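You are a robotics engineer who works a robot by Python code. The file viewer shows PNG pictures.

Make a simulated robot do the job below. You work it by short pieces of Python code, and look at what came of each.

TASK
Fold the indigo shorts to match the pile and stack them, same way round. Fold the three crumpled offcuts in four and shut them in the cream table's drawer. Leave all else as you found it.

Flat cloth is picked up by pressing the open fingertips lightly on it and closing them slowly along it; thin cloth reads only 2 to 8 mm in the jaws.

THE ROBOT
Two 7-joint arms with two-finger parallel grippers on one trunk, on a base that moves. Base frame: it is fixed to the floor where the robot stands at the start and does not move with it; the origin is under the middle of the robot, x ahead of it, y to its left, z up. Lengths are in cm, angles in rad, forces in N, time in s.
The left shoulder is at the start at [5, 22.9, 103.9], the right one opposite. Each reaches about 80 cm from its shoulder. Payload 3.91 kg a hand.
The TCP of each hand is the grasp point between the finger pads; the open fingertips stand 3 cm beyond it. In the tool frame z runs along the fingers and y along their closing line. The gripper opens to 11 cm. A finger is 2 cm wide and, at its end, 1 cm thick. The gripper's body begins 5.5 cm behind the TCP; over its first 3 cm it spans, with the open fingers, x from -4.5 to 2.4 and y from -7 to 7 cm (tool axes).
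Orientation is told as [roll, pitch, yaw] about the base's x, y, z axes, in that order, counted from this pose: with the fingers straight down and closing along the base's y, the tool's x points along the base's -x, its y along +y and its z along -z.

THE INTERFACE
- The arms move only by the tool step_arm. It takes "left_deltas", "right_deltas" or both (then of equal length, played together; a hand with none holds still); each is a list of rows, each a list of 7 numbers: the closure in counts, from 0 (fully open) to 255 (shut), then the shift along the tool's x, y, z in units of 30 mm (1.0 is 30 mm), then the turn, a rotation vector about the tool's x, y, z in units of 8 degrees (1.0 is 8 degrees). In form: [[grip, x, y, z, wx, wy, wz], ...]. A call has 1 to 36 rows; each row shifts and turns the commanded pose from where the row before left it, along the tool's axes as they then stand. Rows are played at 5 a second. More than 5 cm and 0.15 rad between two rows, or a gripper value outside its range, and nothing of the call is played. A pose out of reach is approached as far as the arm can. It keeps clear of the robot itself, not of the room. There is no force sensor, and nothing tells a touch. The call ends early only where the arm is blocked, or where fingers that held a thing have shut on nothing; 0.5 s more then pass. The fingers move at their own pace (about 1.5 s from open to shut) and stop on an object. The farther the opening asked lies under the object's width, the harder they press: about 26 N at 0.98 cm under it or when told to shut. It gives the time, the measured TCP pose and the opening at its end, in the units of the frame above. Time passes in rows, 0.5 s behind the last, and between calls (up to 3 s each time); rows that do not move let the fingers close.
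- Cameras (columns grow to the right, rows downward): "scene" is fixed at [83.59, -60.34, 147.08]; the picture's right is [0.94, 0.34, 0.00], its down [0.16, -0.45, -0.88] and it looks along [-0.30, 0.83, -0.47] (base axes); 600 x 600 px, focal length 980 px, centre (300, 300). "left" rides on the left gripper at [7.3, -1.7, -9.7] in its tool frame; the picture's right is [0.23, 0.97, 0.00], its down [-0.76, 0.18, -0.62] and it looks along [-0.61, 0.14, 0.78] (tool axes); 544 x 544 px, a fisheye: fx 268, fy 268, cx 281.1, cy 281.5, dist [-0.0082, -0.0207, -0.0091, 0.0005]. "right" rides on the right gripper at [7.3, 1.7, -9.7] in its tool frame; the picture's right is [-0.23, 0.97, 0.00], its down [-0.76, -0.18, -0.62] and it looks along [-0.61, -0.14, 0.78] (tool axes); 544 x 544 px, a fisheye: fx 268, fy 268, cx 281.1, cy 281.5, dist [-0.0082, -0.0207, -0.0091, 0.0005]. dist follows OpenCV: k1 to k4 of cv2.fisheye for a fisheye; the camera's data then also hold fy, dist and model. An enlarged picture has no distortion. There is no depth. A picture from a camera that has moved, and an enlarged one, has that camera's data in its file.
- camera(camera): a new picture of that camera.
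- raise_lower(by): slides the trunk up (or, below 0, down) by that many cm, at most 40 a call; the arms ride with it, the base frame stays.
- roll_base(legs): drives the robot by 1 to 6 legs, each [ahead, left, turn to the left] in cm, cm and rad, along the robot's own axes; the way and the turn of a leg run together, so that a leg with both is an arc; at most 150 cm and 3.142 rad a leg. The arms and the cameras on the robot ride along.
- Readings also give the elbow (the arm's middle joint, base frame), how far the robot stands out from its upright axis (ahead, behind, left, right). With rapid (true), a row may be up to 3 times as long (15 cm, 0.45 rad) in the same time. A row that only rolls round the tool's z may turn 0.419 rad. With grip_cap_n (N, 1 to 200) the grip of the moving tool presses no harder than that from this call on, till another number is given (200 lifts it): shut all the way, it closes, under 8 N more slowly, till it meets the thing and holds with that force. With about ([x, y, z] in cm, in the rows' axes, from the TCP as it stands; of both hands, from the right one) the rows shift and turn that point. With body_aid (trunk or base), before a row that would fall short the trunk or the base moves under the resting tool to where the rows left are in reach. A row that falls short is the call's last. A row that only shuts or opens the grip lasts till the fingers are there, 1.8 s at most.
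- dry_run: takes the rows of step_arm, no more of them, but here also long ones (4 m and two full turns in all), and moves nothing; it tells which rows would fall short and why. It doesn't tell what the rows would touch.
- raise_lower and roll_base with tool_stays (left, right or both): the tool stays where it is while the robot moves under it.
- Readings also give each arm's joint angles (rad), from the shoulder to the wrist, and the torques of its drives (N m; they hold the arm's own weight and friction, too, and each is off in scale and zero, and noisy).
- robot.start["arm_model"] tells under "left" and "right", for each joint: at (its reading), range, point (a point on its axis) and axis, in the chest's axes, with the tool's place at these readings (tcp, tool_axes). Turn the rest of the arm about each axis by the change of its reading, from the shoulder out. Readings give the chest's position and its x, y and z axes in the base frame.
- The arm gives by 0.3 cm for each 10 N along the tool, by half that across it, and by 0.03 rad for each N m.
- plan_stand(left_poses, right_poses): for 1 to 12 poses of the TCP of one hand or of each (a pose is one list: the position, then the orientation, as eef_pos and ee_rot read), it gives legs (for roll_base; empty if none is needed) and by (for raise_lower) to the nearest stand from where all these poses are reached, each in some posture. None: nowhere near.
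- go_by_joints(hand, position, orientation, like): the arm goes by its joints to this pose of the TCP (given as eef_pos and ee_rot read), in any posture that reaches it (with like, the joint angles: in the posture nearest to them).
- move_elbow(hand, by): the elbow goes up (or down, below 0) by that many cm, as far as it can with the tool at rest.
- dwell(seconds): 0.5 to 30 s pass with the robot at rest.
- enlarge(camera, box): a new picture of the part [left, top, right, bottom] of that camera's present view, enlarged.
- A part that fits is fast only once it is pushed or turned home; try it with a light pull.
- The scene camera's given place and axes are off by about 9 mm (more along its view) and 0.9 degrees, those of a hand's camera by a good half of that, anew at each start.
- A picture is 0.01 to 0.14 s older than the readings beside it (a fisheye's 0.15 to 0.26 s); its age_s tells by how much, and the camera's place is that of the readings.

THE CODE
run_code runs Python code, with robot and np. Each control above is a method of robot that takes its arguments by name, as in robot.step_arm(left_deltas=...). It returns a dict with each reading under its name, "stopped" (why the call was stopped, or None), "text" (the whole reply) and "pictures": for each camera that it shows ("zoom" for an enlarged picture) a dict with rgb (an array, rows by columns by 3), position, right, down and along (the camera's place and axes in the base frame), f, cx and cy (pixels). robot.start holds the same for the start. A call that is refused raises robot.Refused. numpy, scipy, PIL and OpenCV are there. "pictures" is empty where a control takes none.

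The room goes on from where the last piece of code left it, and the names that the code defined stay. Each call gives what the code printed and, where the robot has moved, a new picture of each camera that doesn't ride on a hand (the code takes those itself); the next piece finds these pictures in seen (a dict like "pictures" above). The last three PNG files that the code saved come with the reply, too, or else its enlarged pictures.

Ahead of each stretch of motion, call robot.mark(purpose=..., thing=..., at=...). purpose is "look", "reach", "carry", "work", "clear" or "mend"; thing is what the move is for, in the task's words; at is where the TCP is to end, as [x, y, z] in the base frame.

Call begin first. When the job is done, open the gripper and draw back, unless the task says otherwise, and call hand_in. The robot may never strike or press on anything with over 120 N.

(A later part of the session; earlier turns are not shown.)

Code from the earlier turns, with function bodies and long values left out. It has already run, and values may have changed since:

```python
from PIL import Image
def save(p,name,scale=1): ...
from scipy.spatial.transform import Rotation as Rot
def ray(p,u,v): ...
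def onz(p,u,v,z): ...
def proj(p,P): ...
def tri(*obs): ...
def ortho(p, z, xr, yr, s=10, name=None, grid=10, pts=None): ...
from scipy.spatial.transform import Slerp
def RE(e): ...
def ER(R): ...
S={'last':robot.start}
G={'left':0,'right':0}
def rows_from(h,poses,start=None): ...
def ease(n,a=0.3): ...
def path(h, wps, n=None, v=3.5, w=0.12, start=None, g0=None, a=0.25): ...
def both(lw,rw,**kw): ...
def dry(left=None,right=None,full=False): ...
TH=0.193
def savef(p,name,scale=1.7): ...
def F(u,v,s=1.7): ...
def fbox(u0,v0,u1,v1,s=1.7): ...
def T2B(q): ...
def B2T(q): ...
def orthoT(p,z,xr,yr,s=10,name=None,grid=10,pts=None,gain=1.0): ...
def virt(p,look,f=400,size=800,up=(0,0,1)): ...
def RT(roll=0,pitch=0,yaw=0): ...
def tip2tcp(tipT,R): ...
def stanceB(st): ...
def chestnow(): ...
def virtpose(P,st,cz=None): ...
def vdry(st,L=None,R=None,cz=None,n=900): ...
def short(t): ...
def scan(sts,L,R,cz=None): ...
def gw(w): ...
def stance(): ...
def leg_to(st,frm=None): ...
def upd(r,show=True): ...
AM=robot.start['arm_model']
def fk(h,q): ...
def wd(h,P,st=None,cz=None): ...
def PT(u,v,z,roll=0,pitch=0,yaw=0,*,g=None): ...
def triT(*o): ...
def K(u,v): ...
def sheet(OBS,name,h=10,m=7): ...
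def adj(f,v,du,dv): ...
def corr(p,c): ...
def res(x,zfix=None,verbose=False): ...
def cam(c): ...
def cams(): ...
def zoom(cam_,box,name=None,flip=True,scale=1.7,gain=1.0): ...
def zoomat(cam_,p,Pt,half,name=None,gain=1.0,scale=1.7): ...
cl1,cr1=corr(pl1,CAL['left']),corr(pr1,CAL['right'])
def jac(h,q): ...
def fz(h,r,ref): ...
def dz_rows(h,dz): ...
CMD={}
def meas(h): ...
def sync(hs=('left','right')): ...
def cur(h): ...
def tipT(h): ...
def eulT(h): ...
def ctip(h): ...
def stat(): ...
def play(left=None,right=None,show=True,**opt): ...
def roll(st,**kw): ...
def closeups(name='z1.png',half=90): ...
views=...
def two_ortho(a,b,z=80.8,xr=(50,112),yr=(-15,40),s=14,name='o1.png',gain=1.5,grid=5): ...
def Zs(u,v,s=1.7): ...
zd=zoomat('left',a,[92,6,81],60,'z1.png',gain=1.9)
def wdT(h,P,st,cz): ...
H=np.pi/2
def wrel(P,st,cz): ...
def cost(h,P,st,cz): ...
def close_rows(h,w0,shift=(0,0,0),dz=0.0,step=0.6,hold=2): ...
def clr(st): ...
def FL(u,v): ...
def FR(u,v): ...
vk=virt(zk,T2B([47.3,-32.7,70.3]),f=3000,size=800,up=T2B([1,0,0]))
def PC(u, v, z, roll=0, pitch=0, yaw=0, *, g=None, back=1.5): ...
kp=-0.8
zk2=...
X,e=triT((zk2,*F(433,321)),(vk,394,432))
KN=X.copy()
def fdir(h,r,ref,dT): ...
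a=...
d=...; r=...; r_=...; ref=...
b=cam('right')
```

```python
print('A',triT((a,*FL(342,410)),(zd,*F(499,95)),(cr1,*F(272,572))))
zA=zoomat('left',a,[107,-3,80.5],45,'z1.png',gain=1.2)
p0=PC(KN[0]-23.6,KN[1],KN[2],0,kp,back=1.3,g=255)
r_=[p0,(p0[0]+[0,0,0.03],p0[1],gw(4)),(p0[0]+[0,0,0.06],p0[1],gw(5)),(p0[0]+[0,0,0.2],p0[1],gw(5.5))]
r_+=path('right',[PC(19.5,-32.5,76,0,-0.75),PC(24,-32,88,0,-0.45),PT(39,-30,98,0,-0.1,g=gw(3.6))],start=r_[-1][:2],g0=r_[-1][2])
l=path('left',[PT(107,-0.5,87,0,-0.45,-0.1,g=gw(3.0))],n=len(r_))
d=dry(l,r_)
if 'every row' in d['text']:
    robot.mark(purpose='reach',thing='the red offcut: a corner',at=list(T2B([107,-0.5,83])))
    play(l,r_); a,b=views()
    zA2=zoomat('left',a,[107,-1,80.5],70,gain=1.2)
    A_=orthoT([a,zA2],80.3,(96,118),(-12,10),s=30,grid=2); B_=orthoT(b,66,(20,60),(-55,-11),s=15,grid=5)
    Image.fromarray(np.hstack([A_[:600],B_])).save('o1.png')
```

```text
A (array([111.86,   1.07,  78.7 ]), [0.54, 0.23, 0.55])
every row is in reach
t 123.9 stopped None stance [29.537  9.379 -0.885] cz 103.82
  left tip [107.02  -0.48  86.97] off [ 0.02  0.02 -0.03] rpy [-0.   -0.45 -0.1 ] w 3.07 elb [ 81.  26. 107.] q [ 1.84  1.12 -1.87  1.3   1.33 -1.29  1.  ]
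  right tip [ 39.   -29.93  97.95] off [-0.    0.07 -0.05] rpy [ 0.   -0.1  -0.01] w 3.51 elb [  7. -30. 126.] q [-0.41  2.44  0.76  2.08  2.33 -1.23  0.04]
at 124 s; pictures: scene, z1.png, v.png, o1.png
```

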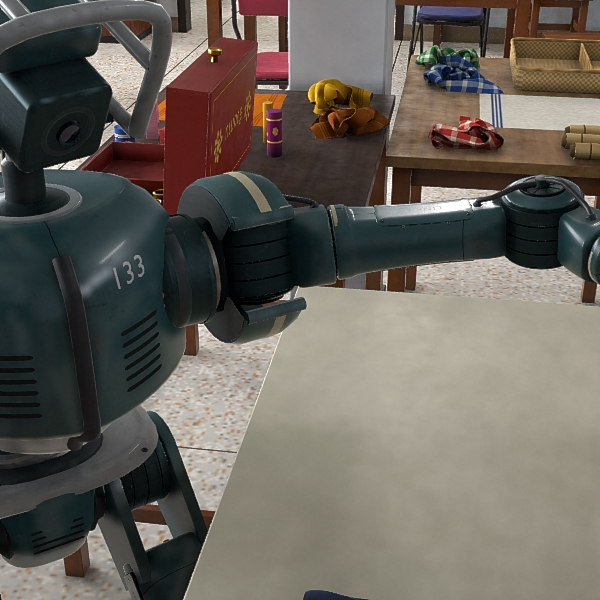

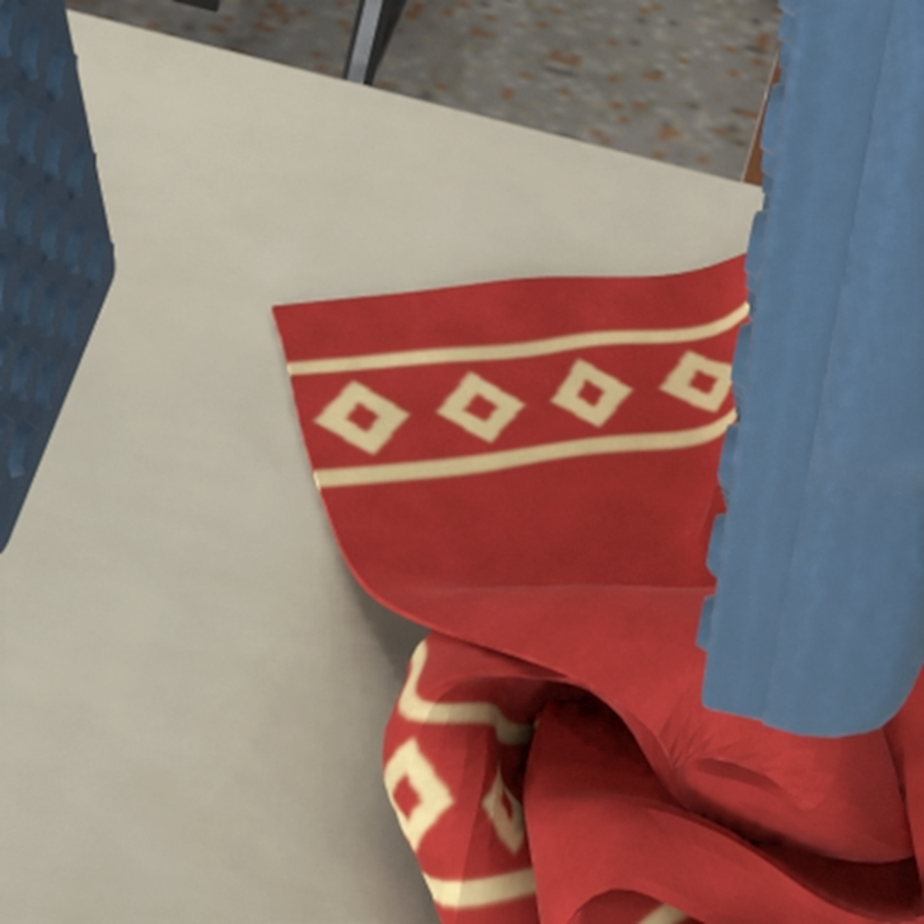

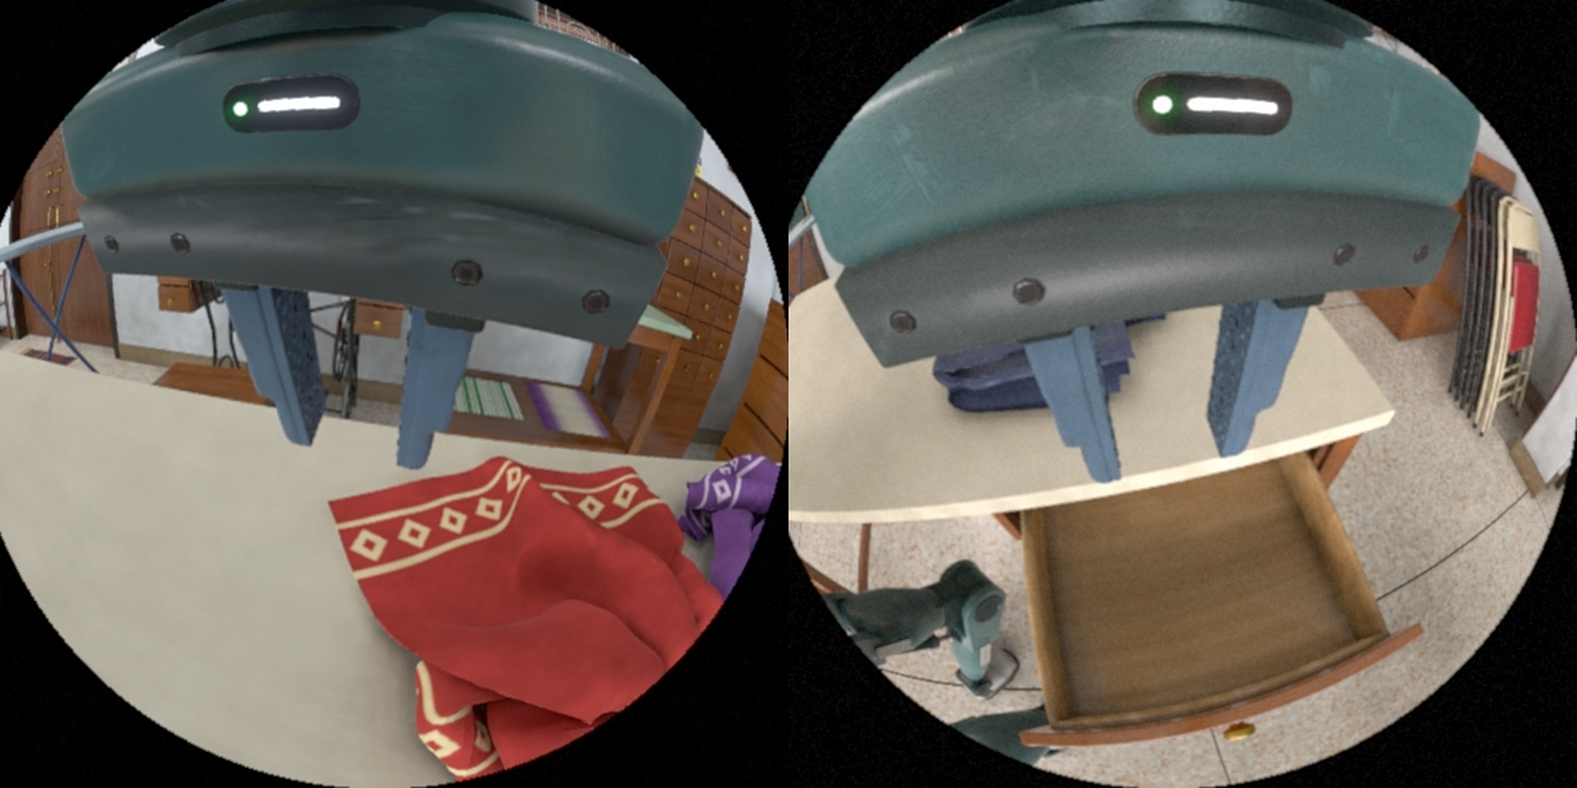

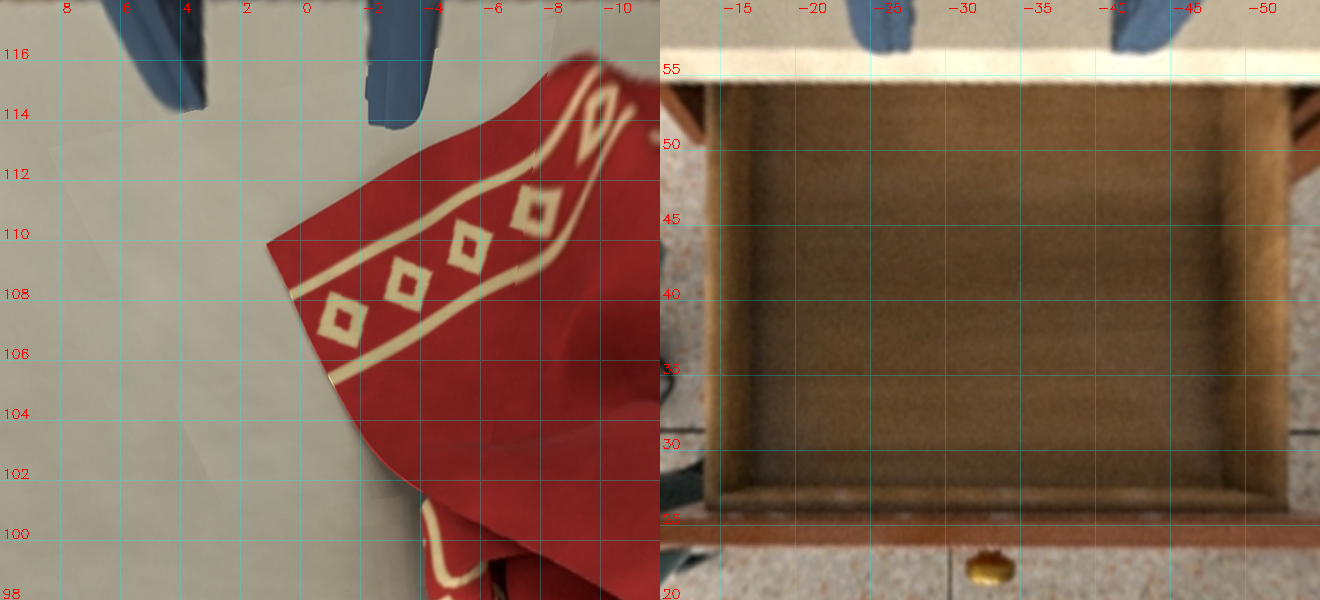

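```python
ZTAB={'left':80.1,'right':80.22}
def press(h,u,v,pitch,yaw,layers=1,want=0.25,zs=None,via=None,n=None):
    z=(zs if zs else ZTAB[h]+0.12*layers)+abs(np.sin(pitch))
    P=path(h,(via or [])+[PT(u,v,z+1.8,0,pitch,yaw)],v=2.5,n=n)
    P+=path(h,[PT(u,v,z-want,0,pitch,yaw)],n=3,start=P[-1][:2],g0=P[-1][2])
    d=robot.dry_run(**{h+'_deltas':rows_from(h,P)})
    if 'every row' not in d['text']: print(d['text']); return False
    play(**{h:P},show=False)
    for i in range(4):
        off=(tipT(h)-ctip(h))[2]; print('off',round(off,2),'tip z',tipT(h)[2].round(2))
        if off>0.13: break
        p,R=CMD[h]; play(**{h:[(p-[0,0,0.2],R,G[h])]},show=False)
    return off
def pinch(h,w0,off,want=0.25,shift=(0,0,0)):
    return play(**{h:close_rows(h,w0,shift=shift,dz=float(np.clip(off-want,-0.2,0.6)))})
def closeup(h,name='z1.png',half=90,gain=1.2):
    p=cam(h); return zoomat(h,p,tipT(h),half,name,gain=gain)
off=press('left',109.6,-1.4,-0.45,-0.29)
if off: 
    closeup('left','z1.png')
    pinch('left',3.0,off); closeup('left','z2.png')
```

```text
off 0.38 tip z 80.78
t 128.0 stopped None stance [29.476  9.38  -0.885] cz 103.83
  left tip [109.59  -1.46  80.79] off [ 0.02 -0.07  0.27] rpy [-0.   -0.45 -0.29] w 0.22 elb [ 81.  24. 105.] q [ 1.69  1.07 -1.89  1.14  1.41 -1.05  0.75]
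  right tip [ 38.97 -29.95  97.97] off [-0.03  0.05 -0.03] rpy [ 0.  -0.1 -0. ] w 3.51 elb [  7. -30. 126.] q [-0.41  2.44  0.76  2.08  2.33 -1.23  0.04]
at 128 s; pictures: scene, z1.png, z2.png
```

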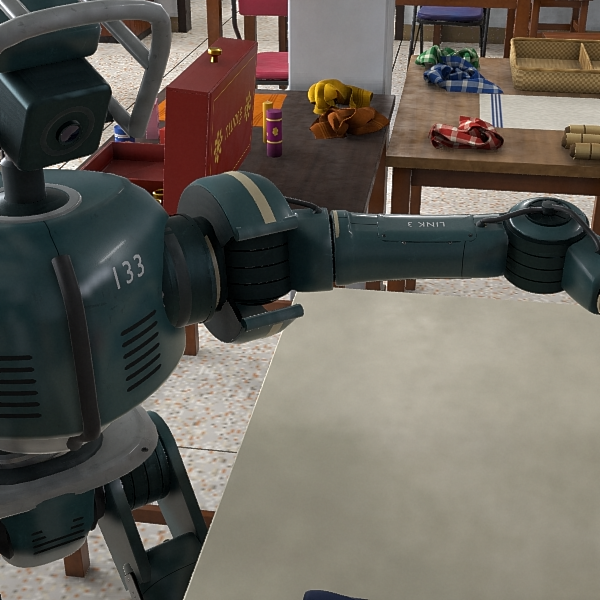

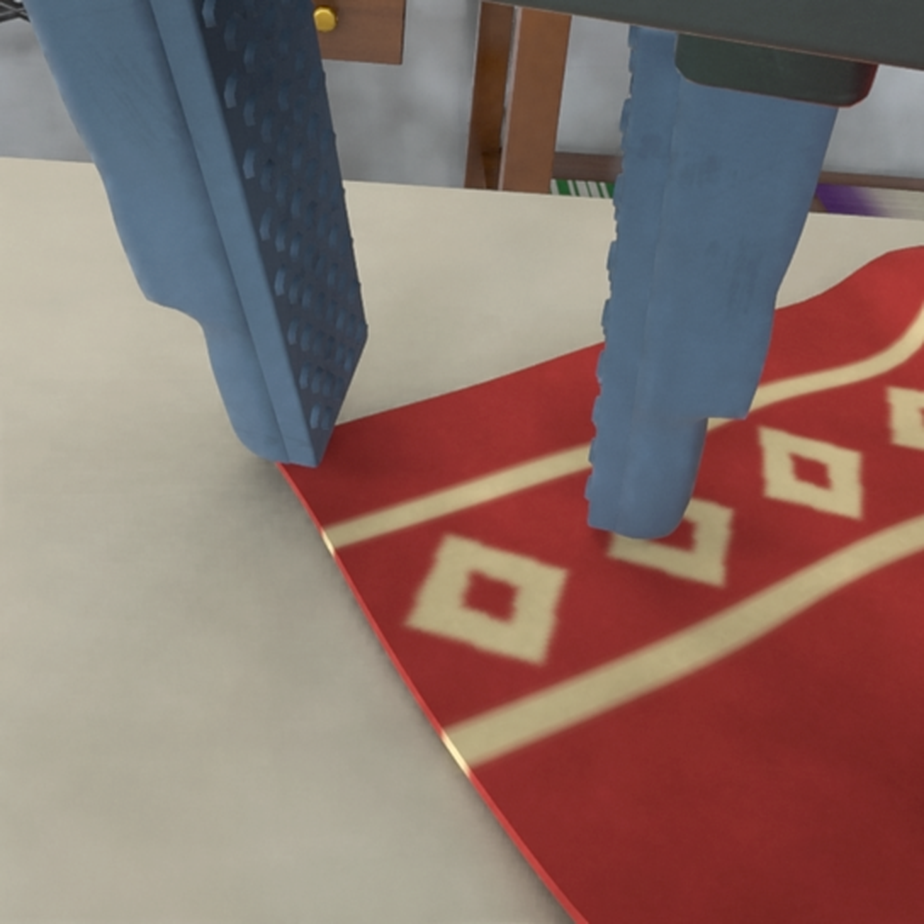

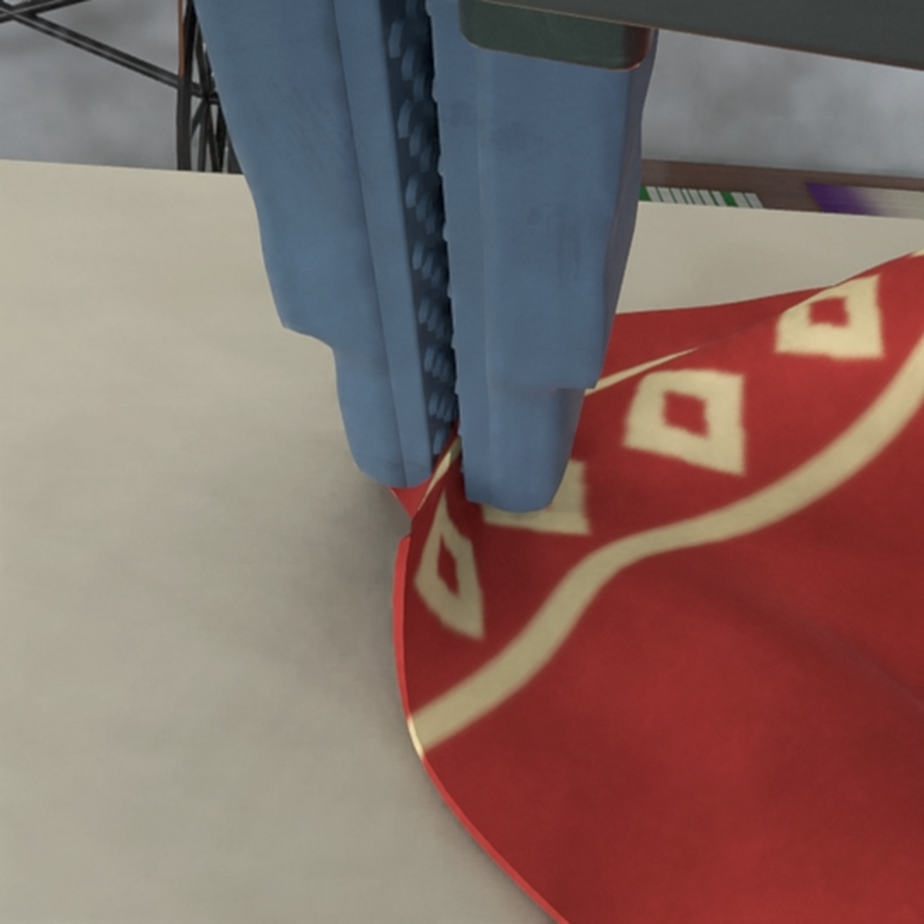

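```python
STW=(28.3,15,0.0)
hp=PT(76,22,122,0,-0.8,-H)
l=path('left',[PT(107,2,88,0,-0.45,-0.35),PT(95,14,105,0,-0.6,-0.9),hp],v=3)
print(len(l)); dry(l)
print(vdry(STW,[hp]))
print(wd('left',hp),wd('left',hp,STW))
```

```text
26
every row is in reach
every row is in reach
45.8 54.3
at 128 s; pictures: scene
```

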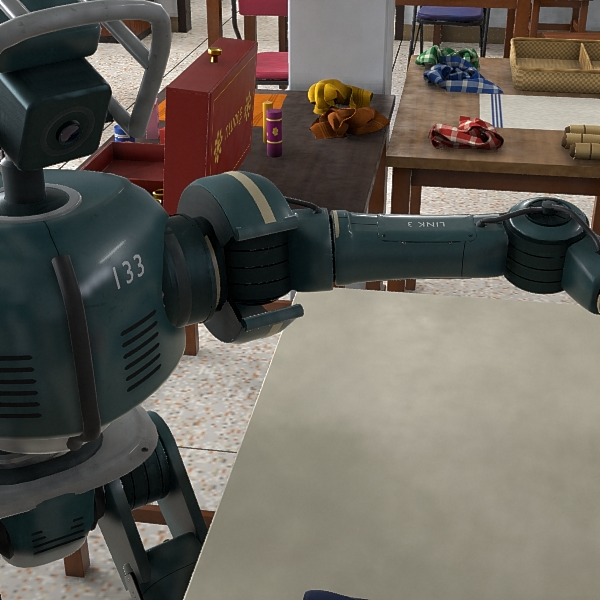

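```python
robot.mark(purpose='carry',thing='the red offcut: lift it so it hangs out',at=list(hp[0]))
play(l)
w1=(27.8,13,-0.8); STW=(28,15,0.0)
r=robot.roll_base(legs=[leg_to(w1),leg_to(STW,w1)],tool_stays='left'); S['last']=r; sync(); stat()
if r['stopped']: print(r['text'][:300])
a,b=views()
```

```text
t 133.8 stopped None stance [29.531  9.4   -0.885] cz 103.71
  left tip [ 76.    22.05 122.02] off [0.   0.05 0.02] rpy [-0.   -0.8  -1.57] w 0.22 elb [ 66.  46. 110.] q [ 1.18  1.97 -0.07  1.58  2.48 -1.97 -0.33]
  right tip [ 38.99 -29.96  97.92] off [-0.01  0.04 -0.08] rpy [ 0.  -0.1 -0. ] w 3.51 elb [  7. -30. 126.] q [-0.41  2.44  0.76  2.08  2.33 -1.23  0.04]
t 141.1 stopped None stance [28.053 14.611 -0.138] cz 103.76
  left tip [ 75.98  22.48 121.94] off [0. 0. 0.] rpy [ 0.   -0.8  -1.56] w 0.22 elb [ 52.  53. 125.] q [-0.55  2.46  1.01  1.25  2.86 -1.44 -0.86]
  right tip [61.73 -7.82 97.96] off [0. 0. 0.] rpy [ 0.   -0.1   0.74] w 3.51 elb [ 38. -29. 126.] q [-0.41  2.44  0.76  2.08  2.33 -1.23  0.04]
at 142 s; pictures: scene, v.png
```

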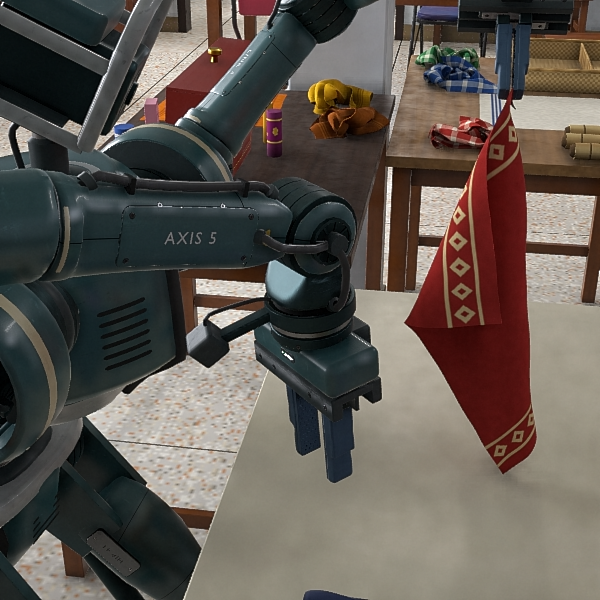

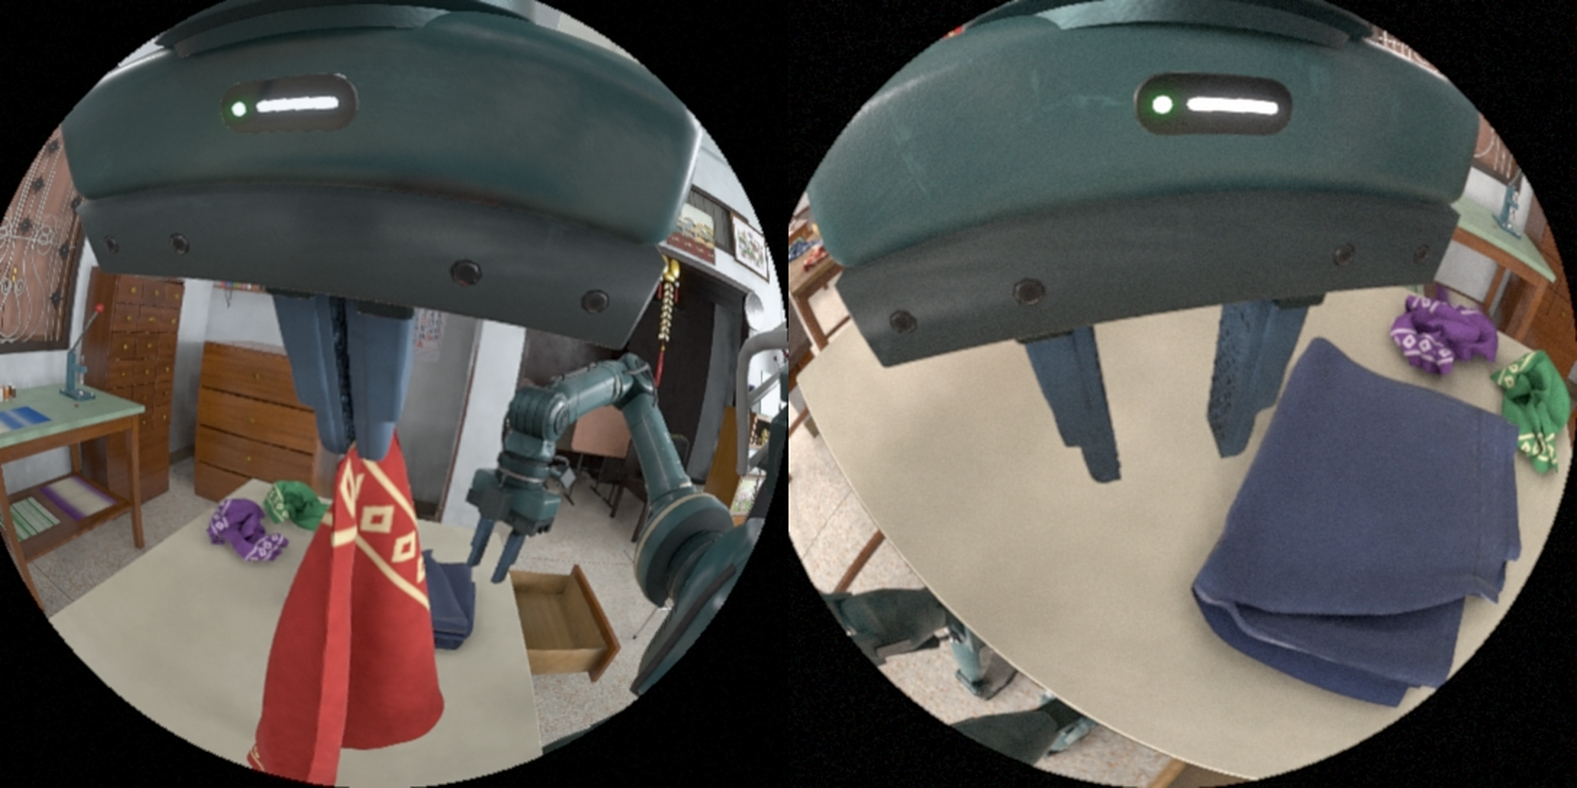

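```python
sc=cam('scene'); zs1=zoom('scene',[280,80,600,480],'z1.png',gain=1.4)
def onv(p,u,v,vv):
    d=B2T(ray(p,u,v)); o=B2T(p['position']); return (o+d*(vv-o[1])/d[1]).round(1)
for vv in(16,19,22): print(onv(sc,499,323,vv),onv(sc,405,323,vv),onv(sc,503,473,vv),onv(sc,512,98,vv))
print(S['last']['text'][-700:])
```

```text
[77.1 16.  99.5] [67.5 16.  98.7] [79.3 16.  80.8] [ 76.1  16.  123. ]
[77.3 19.  97.9] [67.4 19.  97.1] [79.6 19.  78.6] [ 76.3  19.  122.2]
[77.5 22.  96.4] [67.3 22.  95.5] [79.9 22.  76.4] [ 76.5  22.  121.4]
gles: [-0.545, 2.461, 1.007, 1.246, 2.864, -1.445, -0.857]
left_joint torques: [13.65, 4.12, 3.97, -4.21, 0.55, 0.15, -0.01]
left_elbow: [41.4, 61.81, 124.69]
right_eef_pos: [61.91, 3.92, 100.95]
right_ee_rot: [0.002, -0.099, 0.936]
right_grip_width: 3.51
right_joint angles: [-0.414, 2.438, 0.763, 2.08, 2.325, -1.232, 0.045]
right_joint torques: [9.01, 4.82, 4.12, -3.12, -0.03, 0.24, 0.18]
right_elbow: [43.21, -21.19, 125.61]
trunk travel left (down, up): [-25.7, 24.6]
robot x, y, heading: [24.53, 19.83, 0.056]
stands out: [51.0, 30.0, 48.0, 49.0]
chest position: [24.73, 19.72, 103.76]
chest axes: [[0.9985, 0.0545, -0.0001], [-0.0545, 0.9985, 0.0001], [0.0001, -0.0001, 1.0]]
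cut short: leg 2
at 142 s; pictures: z1.png
```

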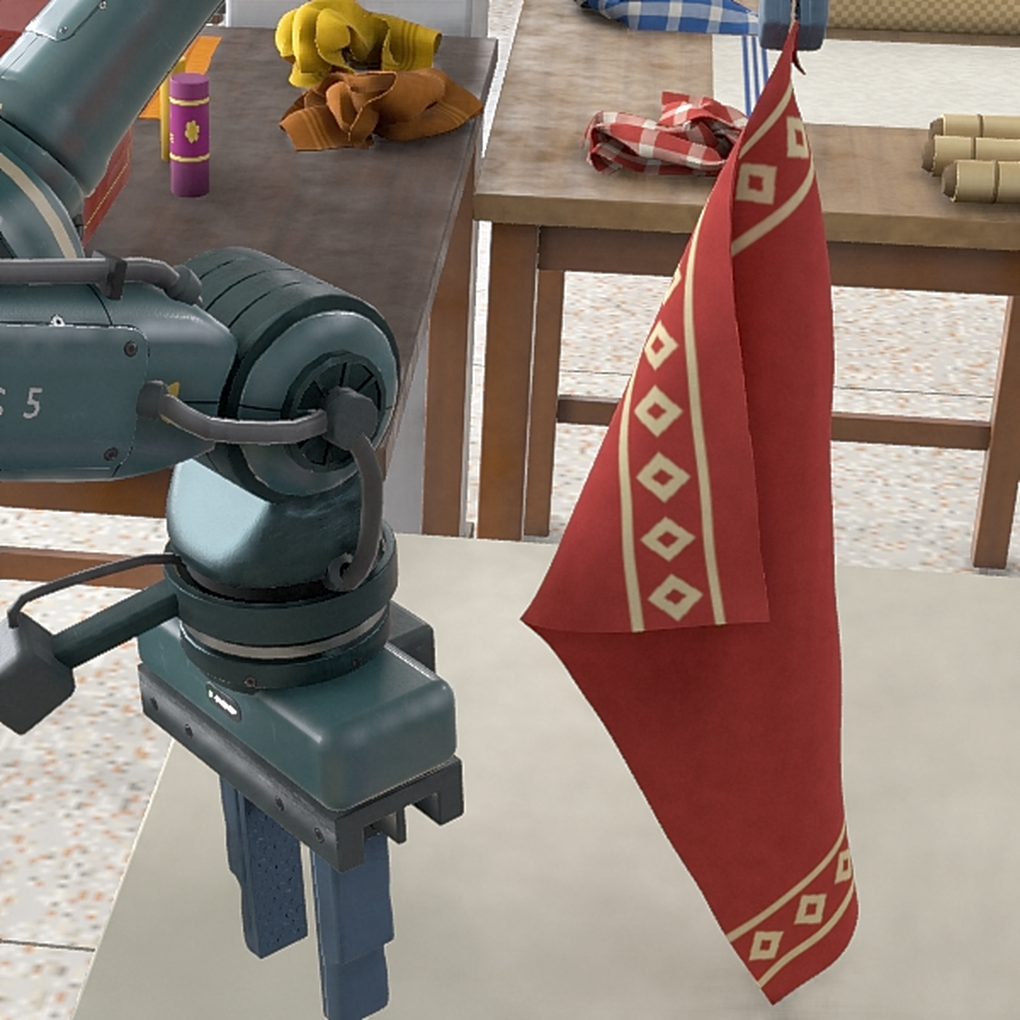

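```python
def fk2(h,q):
    m=AM[h]; R=np.eye(3); t=np.zeros(3); pts=[];axs=[]
    for i in range(7):
        p=np.array(m['point'][i]); a=np.array(m['axis'][i]); a=a/np.linalg.norm(a)
        pts.append(R@p+t); axs.append(R@a)
        Ri=Rot.from_rotvec(a*(q[i]-m['at'][i])).as_matrix(); t=R@(p-Ri@p)+t; R=R@Ri
    return R@np.array(m['tcp'])+t,R@np.array(m['tool_axes']).T,np.array(pts),np.array(axs)
def tochest(P,st=None,cz=None):
    c,hh=chestnow()
    if st is not None: b_,hh=stanceB(st); c=np.array([b_[0],b_[1],cz or c[2]])
    Rz=Rot.from_euler('z',-hh); return Rz.apply(P[0]-c),(Rz*P[1]).as_matrix()
def ik(h,P,q0,st=None,cz=None,it=150,pull=0.15):
    p,R=tochest(P,st,cz); q=np.array(q0,float); lim=np.array(AM[h]['range']); mid=lim.mean(1); hw=(lim[:,1]-lim[:,0])/2
    for k_ in range(it):
        pp,RR,pts,axs=fk2(h,q); e=np.r_[(p-pp)/30,Rot.from_matrix(R@RR.T).as_rotvec()]
        J=np.vstack([np.cross(axs,pp-pts).T/30,axs.T]); Jp=J.T@np.linalg.inv(J@J.T+1e-3*np.eye(6))
        g=-((q-mid)/hw)**5*pull*(k_<it-15)
        dq=Jp@e+(np.eye(7)-np.linalg.pinv(J)@J)@g; dq*=min(1,0.3/max(abs(dq).max(),1e-9)); q=np.clip(q+dq,lim[:,0],lim[:,1])
    return q.round(2),round(float(np.linalg.norm(e[:3])*30+np.linalg.norm(e[3:])*30),2),round(float((hw-abs(q-mid)).min()),2),pts[3].round(0)
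QN={'left':[1.8,0.7,-1.4,1.6,1.6,-1.4,0.0],'right':[1.8,0.7,-1.4,1.6,1.6,-1.4,0.0]}
for yaw in(-1.57,-2.1,-2.5):
  for pit_ in(-0.5,-0.8,-1.1):
    for z in(116,122):
      print(yaw,pit_,z,ik('left',PT(72,22,z,0,pit_,yaw),QN['left']))
for yaw in(1.57,2.1,2.4): print(yaw,ik('right',PT(73,17,95,0,-1.0,yaw),QN['right']))
```

```text
-1.57 -0.5 116 (array([ 2.1 ,  0.72, -1.29,  1.47,  2.22, -1.76, -0.39]), 0.0, 0.25, array([26., 42., 13.]))
-1.57 -0.5 122 (array([ 2.23,  0.61, -1.31,  1.23,  2.25, -1.87, -0.42]), 0.0, 0.13, array([26., 39., 17.]))
-1.57 -0.8 116 (array([ 1.81,  0.84, -0.96,  1.61,  2.18, -1.6 , -0.35]), 0.0, 0.4, array([26., 45.,  6.]))
-1.57 -0.8 122 (array([ 1.97,  0.74, -0.99,  1.41,  2.22, -1.71, -0.35]), 0.0, 0.3, array([27., 43., 10.]))
-1.57 -1.1 116 (array([ 1.41,  0.83, -0.53,  1.74,  2.11, -1.48, -0.33]), 0.0, 0.53, array([27., 45., -2.]))
-1.57 -1.1 122 (array([ 1.62,  0.77, -0.6 ,  1.58,  2.14, -1.55, -0.29]), 0.0, 0.46, array([28., 44.,  3.]))
-2.1 -0.5 116 (array([ 2.1 ,  0.6 , -1.36,  1.23,  2.36, -1.94, -0.95]), 0.0, 0.07, array([28., 39., 14.]))
-2.1 -0.5 122 (array([ 2.28,  0.47, -1.51,  0.96,  2.48, -2.01, -1.03]), 1.52, 0.0, array([27., 35., 19.]))
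-2.1 -0.8 116 (array([ 1.84,  0.65, -1.05,  1.25,  2.4 , -1.89, -0.87]), 0.0, 0.12, array([29., 40.,  8.]))
-2.1 -0.8 122 (array([ 1.99,  0.54, -1.05,  1.02,  2.41, -2.  , -0.85]), 0.0, 0.0, array([30., 37., 12.]))
-2.1 -1.1 116 (array([ 1.54,  0.63, -0.67,  1.31,  2.38, -1.83, -0.77]), 0.0, 0.17, array([31., 40.,  1.]))
-2.1 -1.1 122 (array([ 1.71,  0.54, -0.68,  1.12,  2.39, -1.91, -0.72]), 0.0, 0.1, array([32., 38.,  5.]))
-2.5 -0.5 116 (array([ 2.23,  0.47, -1.66,  1.03,  2.55, -2.01, -1.46]), 2.2, 0.0, array([28., 35., 17.]))
-2.5 -0.5 122 (array([ 2.37,  0.28, -1.89,  0.66,  2.73, -2.01, -1.6 ]), 10.75, 0.0, array([27., 30., 21.]))
-2.5 -0.8 116 (array([ 2.05,  0.49, -1.48,  0.95,  2.67, -2.01, -1.36]), 4.32, 0.0, array([30., 36., 13.]))
-2.5 -0.8 122 (array([ 2.18,  0.31, -1.58,  0.55,  2.76, -2.01, -1.41]), 14.61, 0.0, array([30., 30., 17.]))
-2.5 -1.1 116 (array([ 1.79,  0.5 , -1.13,  0.93,  2.71, -2.01, -1.18]), 4.68, 0.0, array([32., 36.,  7.]))
-2.5 -1.1 122 (array([ 1.96,  0.37, -1.19,  0.64,  2.77, -2.01, -1.15]), 11.51, 0.0, array([32., 32., 12.]))
1.57 (array([ 1.18,  0.38, -0.95,  1.67,  1.77, -1.2 , -0.58]), 0.0, 0.78, array([ 33., -33., -10.]))
2.1 (array([ 1.34,  0.16, -1.02,  1.14,  2.1 , -1.62, -1.19]), 0.0, 0.39, array([ 35., -26.,  -6.]))
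2.4 (array([ 1.47, -0.04, -1.14,  0.73,  2.21, -1.9 , -1.53]), 0.0, 0.11, array([ 36., -20.,  -2.]))
at 142 s; pictures: none, as the robot has not moved
```

```python
def jpath(h,q1):
    q0=np.array(S['last'][h+'_joint angles']); c,hh=chestnow(); out=[]
    for t in np.linspace(0,1,7):
        p,R,pts,_=fk2(h,q0+(np.array(q1)-q0)*t); Rz=Rot.from_euler('z',hh)
        out.append((B2T(c+Rz.apply(p+3*R[:,2])).round(0),B2T(c+Rz.apply(pts[3])).round(0)))
    return out
PL_=PT(72,22,118,0,-0.95,-2.0); qL=ik('left',PL_,QN['left']); print(qL)
for o in jpath('left',qL[0]): print(o)
PR_=PT(75,5,100,0,-1.0,1.9); qR=ik('right',PR_,QN['right']); print(qR)
for o in jpath('right',qR[0]): print(o)
```

```text
(array([ 1.72,  0.66, -0.83,  1.3 ,  2.36, -1.82, -0.72]), 0.0, 0.18, array([30., 41.,  5.]))
(array([ 76.,  23., 122.]), array([ 52.,  53., 125.]))
(array([ 75.,  40., 126.]), array([ 44.,  61., 122.]))
(array([ 72.,  52., 123.]), array([ 40.,  66., 114.]))
(array([ 73.,  55., 116.]), array([ 42.,  67., 105.]))
(array([ 76.,  48., 113.]), array([ 49.,  64., 100.]))
(array([ 76.,  35., 115.]), array([ 58.,  59., 101.]))
(array([ 72.,  22., 118.]), array([ 63.,  51., 109.]))
(array([ 1.37,  0.44, -0.92,  1.24,  2.17, -1.67, -1.09]), 0.0, 0.34, array([ 33., -35.,  -4.]))
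(array([62., -8., 98.]), array([ 38., -29., 126.]))
(array([ 64., -19., 103.]), array([ 30., -35., 120.]))
(array([ 64., -27., 103.]), array([ 26., -39., 111.]))
(array([ 66., -28.,  99.]), array([ 29., -40., 101.]))
(array([ 71., -21.,  97.]), array([ 37., -37.,  95.]))
(array([75., -9., 97.]), array([ 48., -32.,  94.]))
(array([ 75.,   5., 100.]), array([ 56., -24.,  99.]))
at 142 s; pictures: none, as the robot has not moved
```

```python
def gj(h,P,like):
    try:
        r=robot.go_by_joints(hand=h,position=[float(x) for x in P[0]],orientation=[float(x) for x in ER(P[1])],like=[float(x) for x in like])
    except robot.Refused as e:
        print('REFUSED',e); return None
    S['last']=r; sync([h]); stat(); return r
robot.mark(purpose='reach',thing='the red offcut: the next corner',at=list(PR_[0]))
r=gj('left',PL_,qL[0])
if r: r=gj('right',PR_,qR[0])
a,b=views()
```

```text
REFUSED it found no way there; nothing moved
at 142 s; pictures: scene, v.png
```

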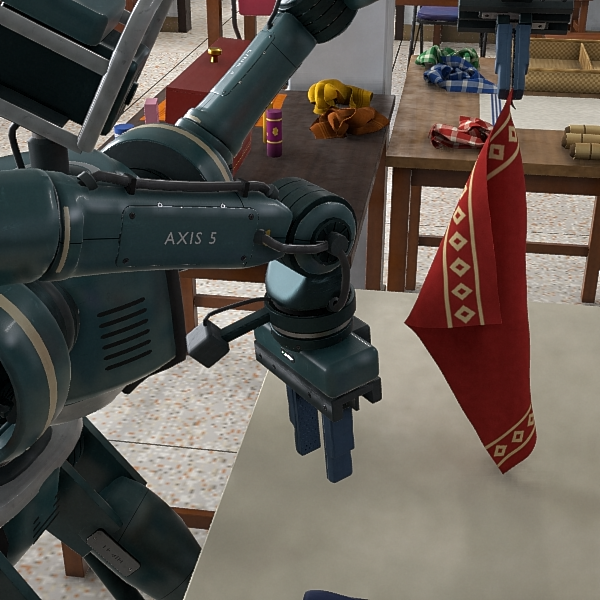

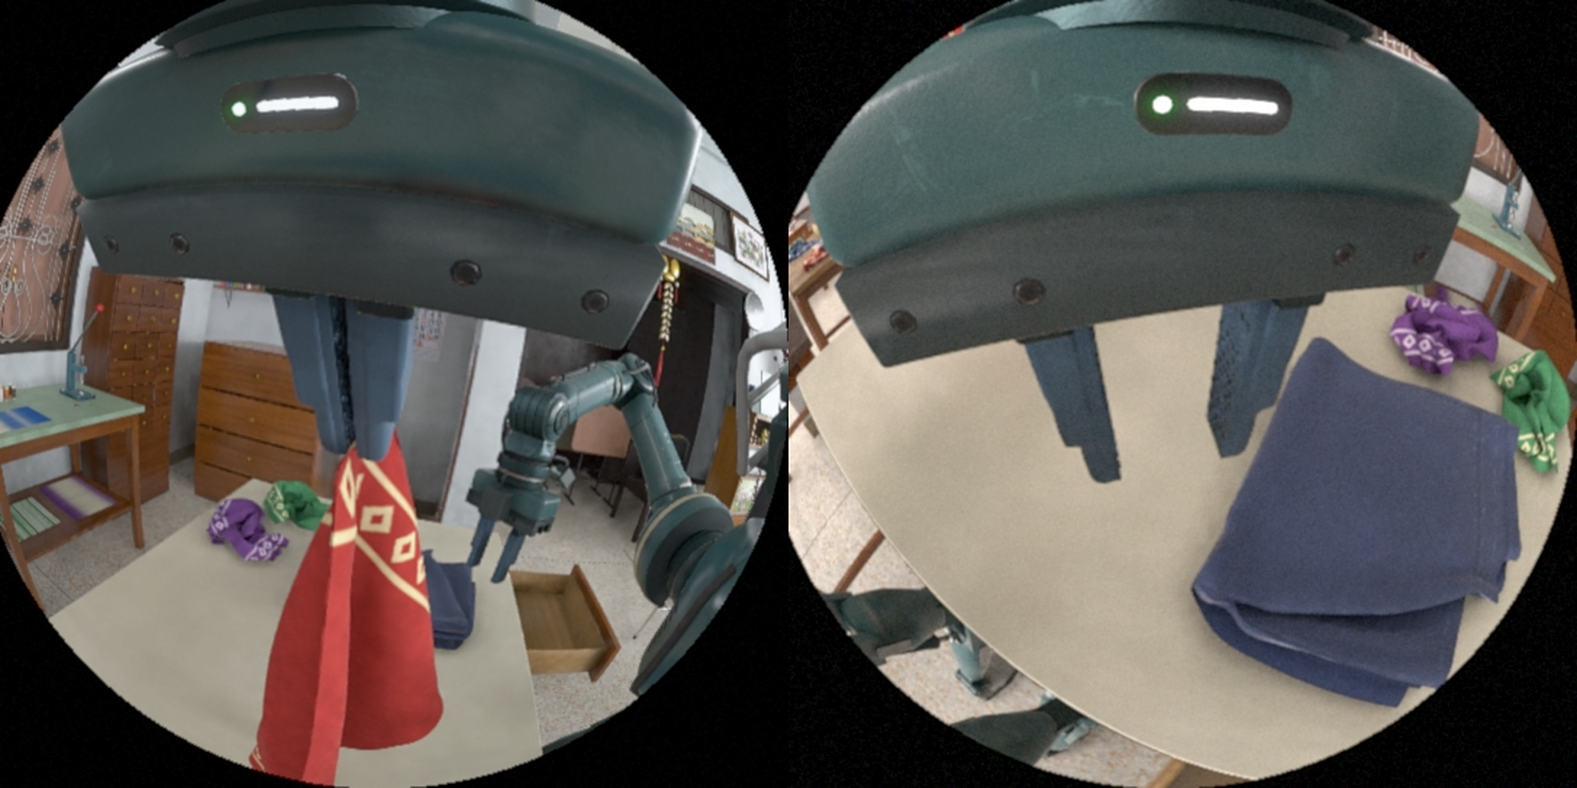

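```python
from scipy.optimize import minimize
def q2pose(h,q):
    c,hh=chestnow(); p,R,pts,_=fk2(h,q); Rz=Rot.from_euler('z',hh); return (c+Rz.apply(p),Rz*Rot.from_matrix(R),None)
def midposture(h,q1):
    q0=np.array(S['last'][h+'_joint angles']); q1=np.array(q1); p0,R0_,_,_=fk2(h,q0); p1,R1_,_,_=fk2(h,q1)
    sl=Slerp([0,1],Rot.from_matrix([R0_,R1_])); lim=np.array(AM[h]['range'])
    def f(qm):
        c=0
        for t in np.linspace(0.125,0.875,7):
            q=q0+(qm-q0)*2*t if t<=0.5 else qm+(q1-qm)*(2*t-1); p,R,_,_=fk2(h,q); d=p-(p0+(p1-p0)*t)
            c+=d@d+4*min(d[2],0)**2+(25*(Rot.from_matrix(R)*sl(t).inv()).magnitude())**2
        return c
    r=minimize(f,(q0+q1)/2,bounds=[(a_+0.15,b_-0.15) for a_,b_ in lim]); return r.x
qmL=midposture('left',qL[0]); qmR=midposture('right',qR[0])
for h,qm,q1 in(('left',qmL,qL[0]),('right',qmR,qR[0])):
    print(h,qm.round(2)); q0=np.array(S['last'][h+'_joint angles'])
    for q in(q0,(q0+qm)/2,qm,(qm+q1)/2,q1):
        P=q2pose(h,q); print(B2T(P[0]+3*P[1].apply([0,0,1])).round(0),ER(Rot.from_euler('z',-TH)*P[1]).round(2))
```

```text
left [ 0.16  1.87  0.59  2.16  2.71 -0.95 -0.75]
[ 76.  23. 122.] [ 0.   -0.8  -1.56]
[ 70.  27. 121.] [ 0.24 -0.88 -1.64]
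[ 62.  25. 117.] [ 0.55 -1.01 -1.95]
[ 70.  37. 118.] [ 0.58 -1.36 -2.06]
[ 72.  22. 118.] [ 0.01 -0.95 -2.01]
right [ 1.14  0.92 -0.63  2.23  1.9  -1.47 -0.3 ]
[62. -8. 98.] [ 0.   -0.1   0.74]
[ 60. -19.  98.] [ 0.15 -0.53  0.57]
[61. -0. 98.] [-0.08 -0.73  1.47]
[ 69.   2. 100.] [ 0.02 -0.86  1.65]
[ 75.   5. 100.] [ 0.01 -1.01  1.89]
at 142 s; pictures: none, as the robot has not moved
```

```python
r=gj('left',q2pose('left',qmL),qmL)
if r: r=gj('left',PL_,qL[0])
if r:
    r=gj('right',PR_,qR[0])
    if not r:
        r=gj('right',q2pose('right',qmR),qmR)
        if r: r=gj('right',PR_,qR[0])
a,b=views()
```

```text
t 144.1 stopped None stance [28.055 14.62  -0.138] cz 103.77
  left tip [ 61.88  25.41 116.95] off [0. 0. 0.] rpy [ 0.54 -1.   -1.95] w 0.22 elb [ 40.  66. 114.] q [ 0.13  1.86  0.63  2.16  2.7  -0.96 -0.74]
  right tip [61.74 -7.81 97.96] off [0.01 0.01 0.  ] rpy [ 0.   -0.1   0.74] w 3.51 elb [ 38. -29. 126.] q [-0.41  2.44  0.76  2.08  2.33 -1.23  0.04]
REFUSED it found no way there; nothing moved
at 146 s; pictures: scene, v.png
```

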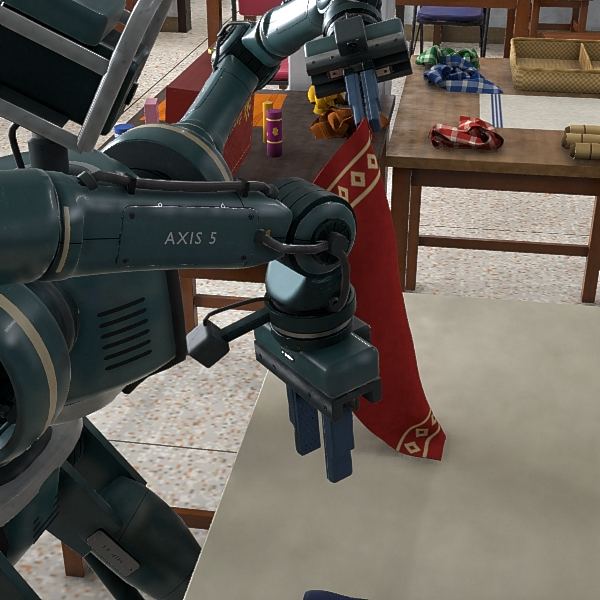

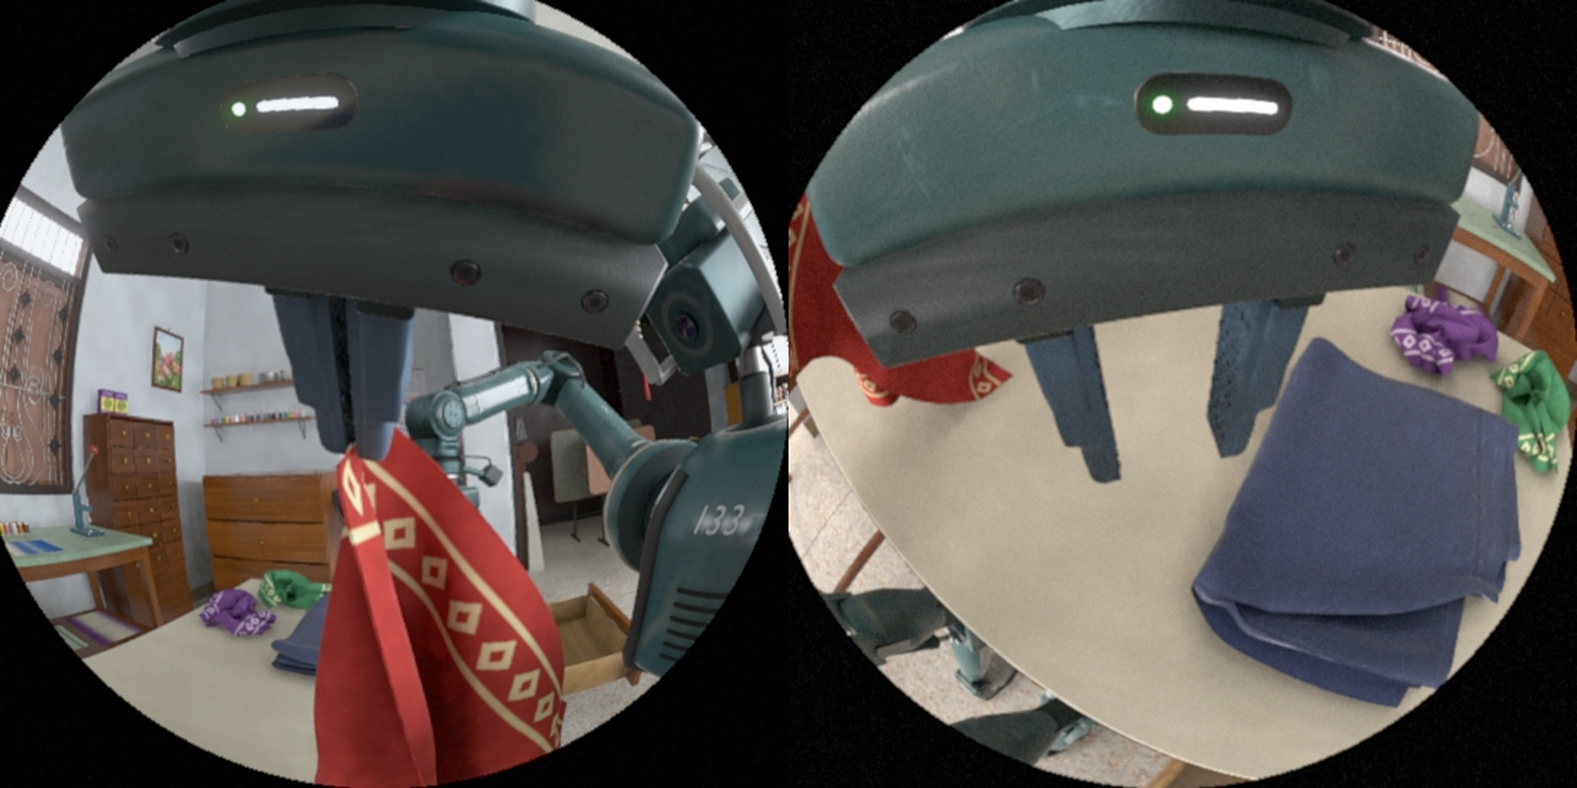

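```python
qm2=midposture('left',qL[0]); print(qm2.round(2)); P=q2pose('left',qm2); print(B2T(P[0]).round(0),ER(Rot.from_euler('z',-TH)*P[1]).round(2))
q0=np.array(S['last']['left_joint angles'])
for q in np.linspace(q0,qL[0],7):
    P=q2pose('left',q); print(q.round(2),B2T(P[0]).round(0),ER(Rot.from_euler('z',-TH)*P[1]).round(2))
print(robot.dry_run(left_deltas=rows_from('left',path('left',[PL_])))['text'])
```

```text
[ 1.75  1.05 -0.88  1.92  2.37 -1.39 -0.54]
[ 64.  25. 118.] [ 0.34 -0.92 -2.04]
[ 0.13  1.86  0.63  2.16  2.7  -0.96 -0.74] [ 61.  28. 118.] [ 0.54 -1.   -1.95]
[ 0.4   1.66  0.39  2.01  2.64 -1.1  -0.74] [ 64.  35. 120.] [ 0.63 -1.16 -1.97]
[ 0.66  1.46  0.14  1.87  2.59 -1.24 -0.73] [ 67.  39. 120.] [ 0.66 -1.29 -2.02]
[ 0.93  1.26 -0.1   1.73  2.53 -1.39 -0.73] [ 70.  40. 119.] [ 0.56 -1.36 -2.04]
[ 1.19  1.06 -0.34  1.59  2.47 -1.53 -0.73] [ 72.  36. 118.] [ 0.33 -1.34 -1.99]
[ 1.46  0.86 -0.59  1.44  2.42 -1.68 -0.72] [ 73.  30. 119.] [ 0.13 -1.2  -1.98]
[ 1.72  0.66 -0.83  1.3   2.36 -1.82 -0.72] [ 73.  24. 120.] [ 0.01 -0.95 -2.01]
every row is in reach
at 149 s; pictures: scene
```

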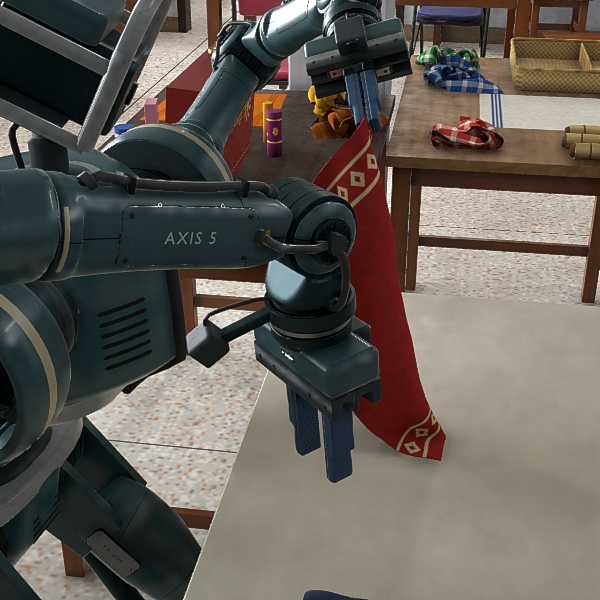

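```python
r=gj('left',q2pose('left',qm2),qm2)
if r:
    l=path('left',[PT(72,22,120,0,-0.95,-2.0)]); d=dry(l)
    if 'every row' in d['text']: play(l)
    r=gj('right',PR_,qR[0])
    if not r:
        r=gj('right',q2pose('right',qmR),qmR)
        if r: play(None,path('right',[PR_]))
a,b=views()
```

```text
REFUSED it found no way there; nothing moved
at 149 s; pictures: scene, v.png
```

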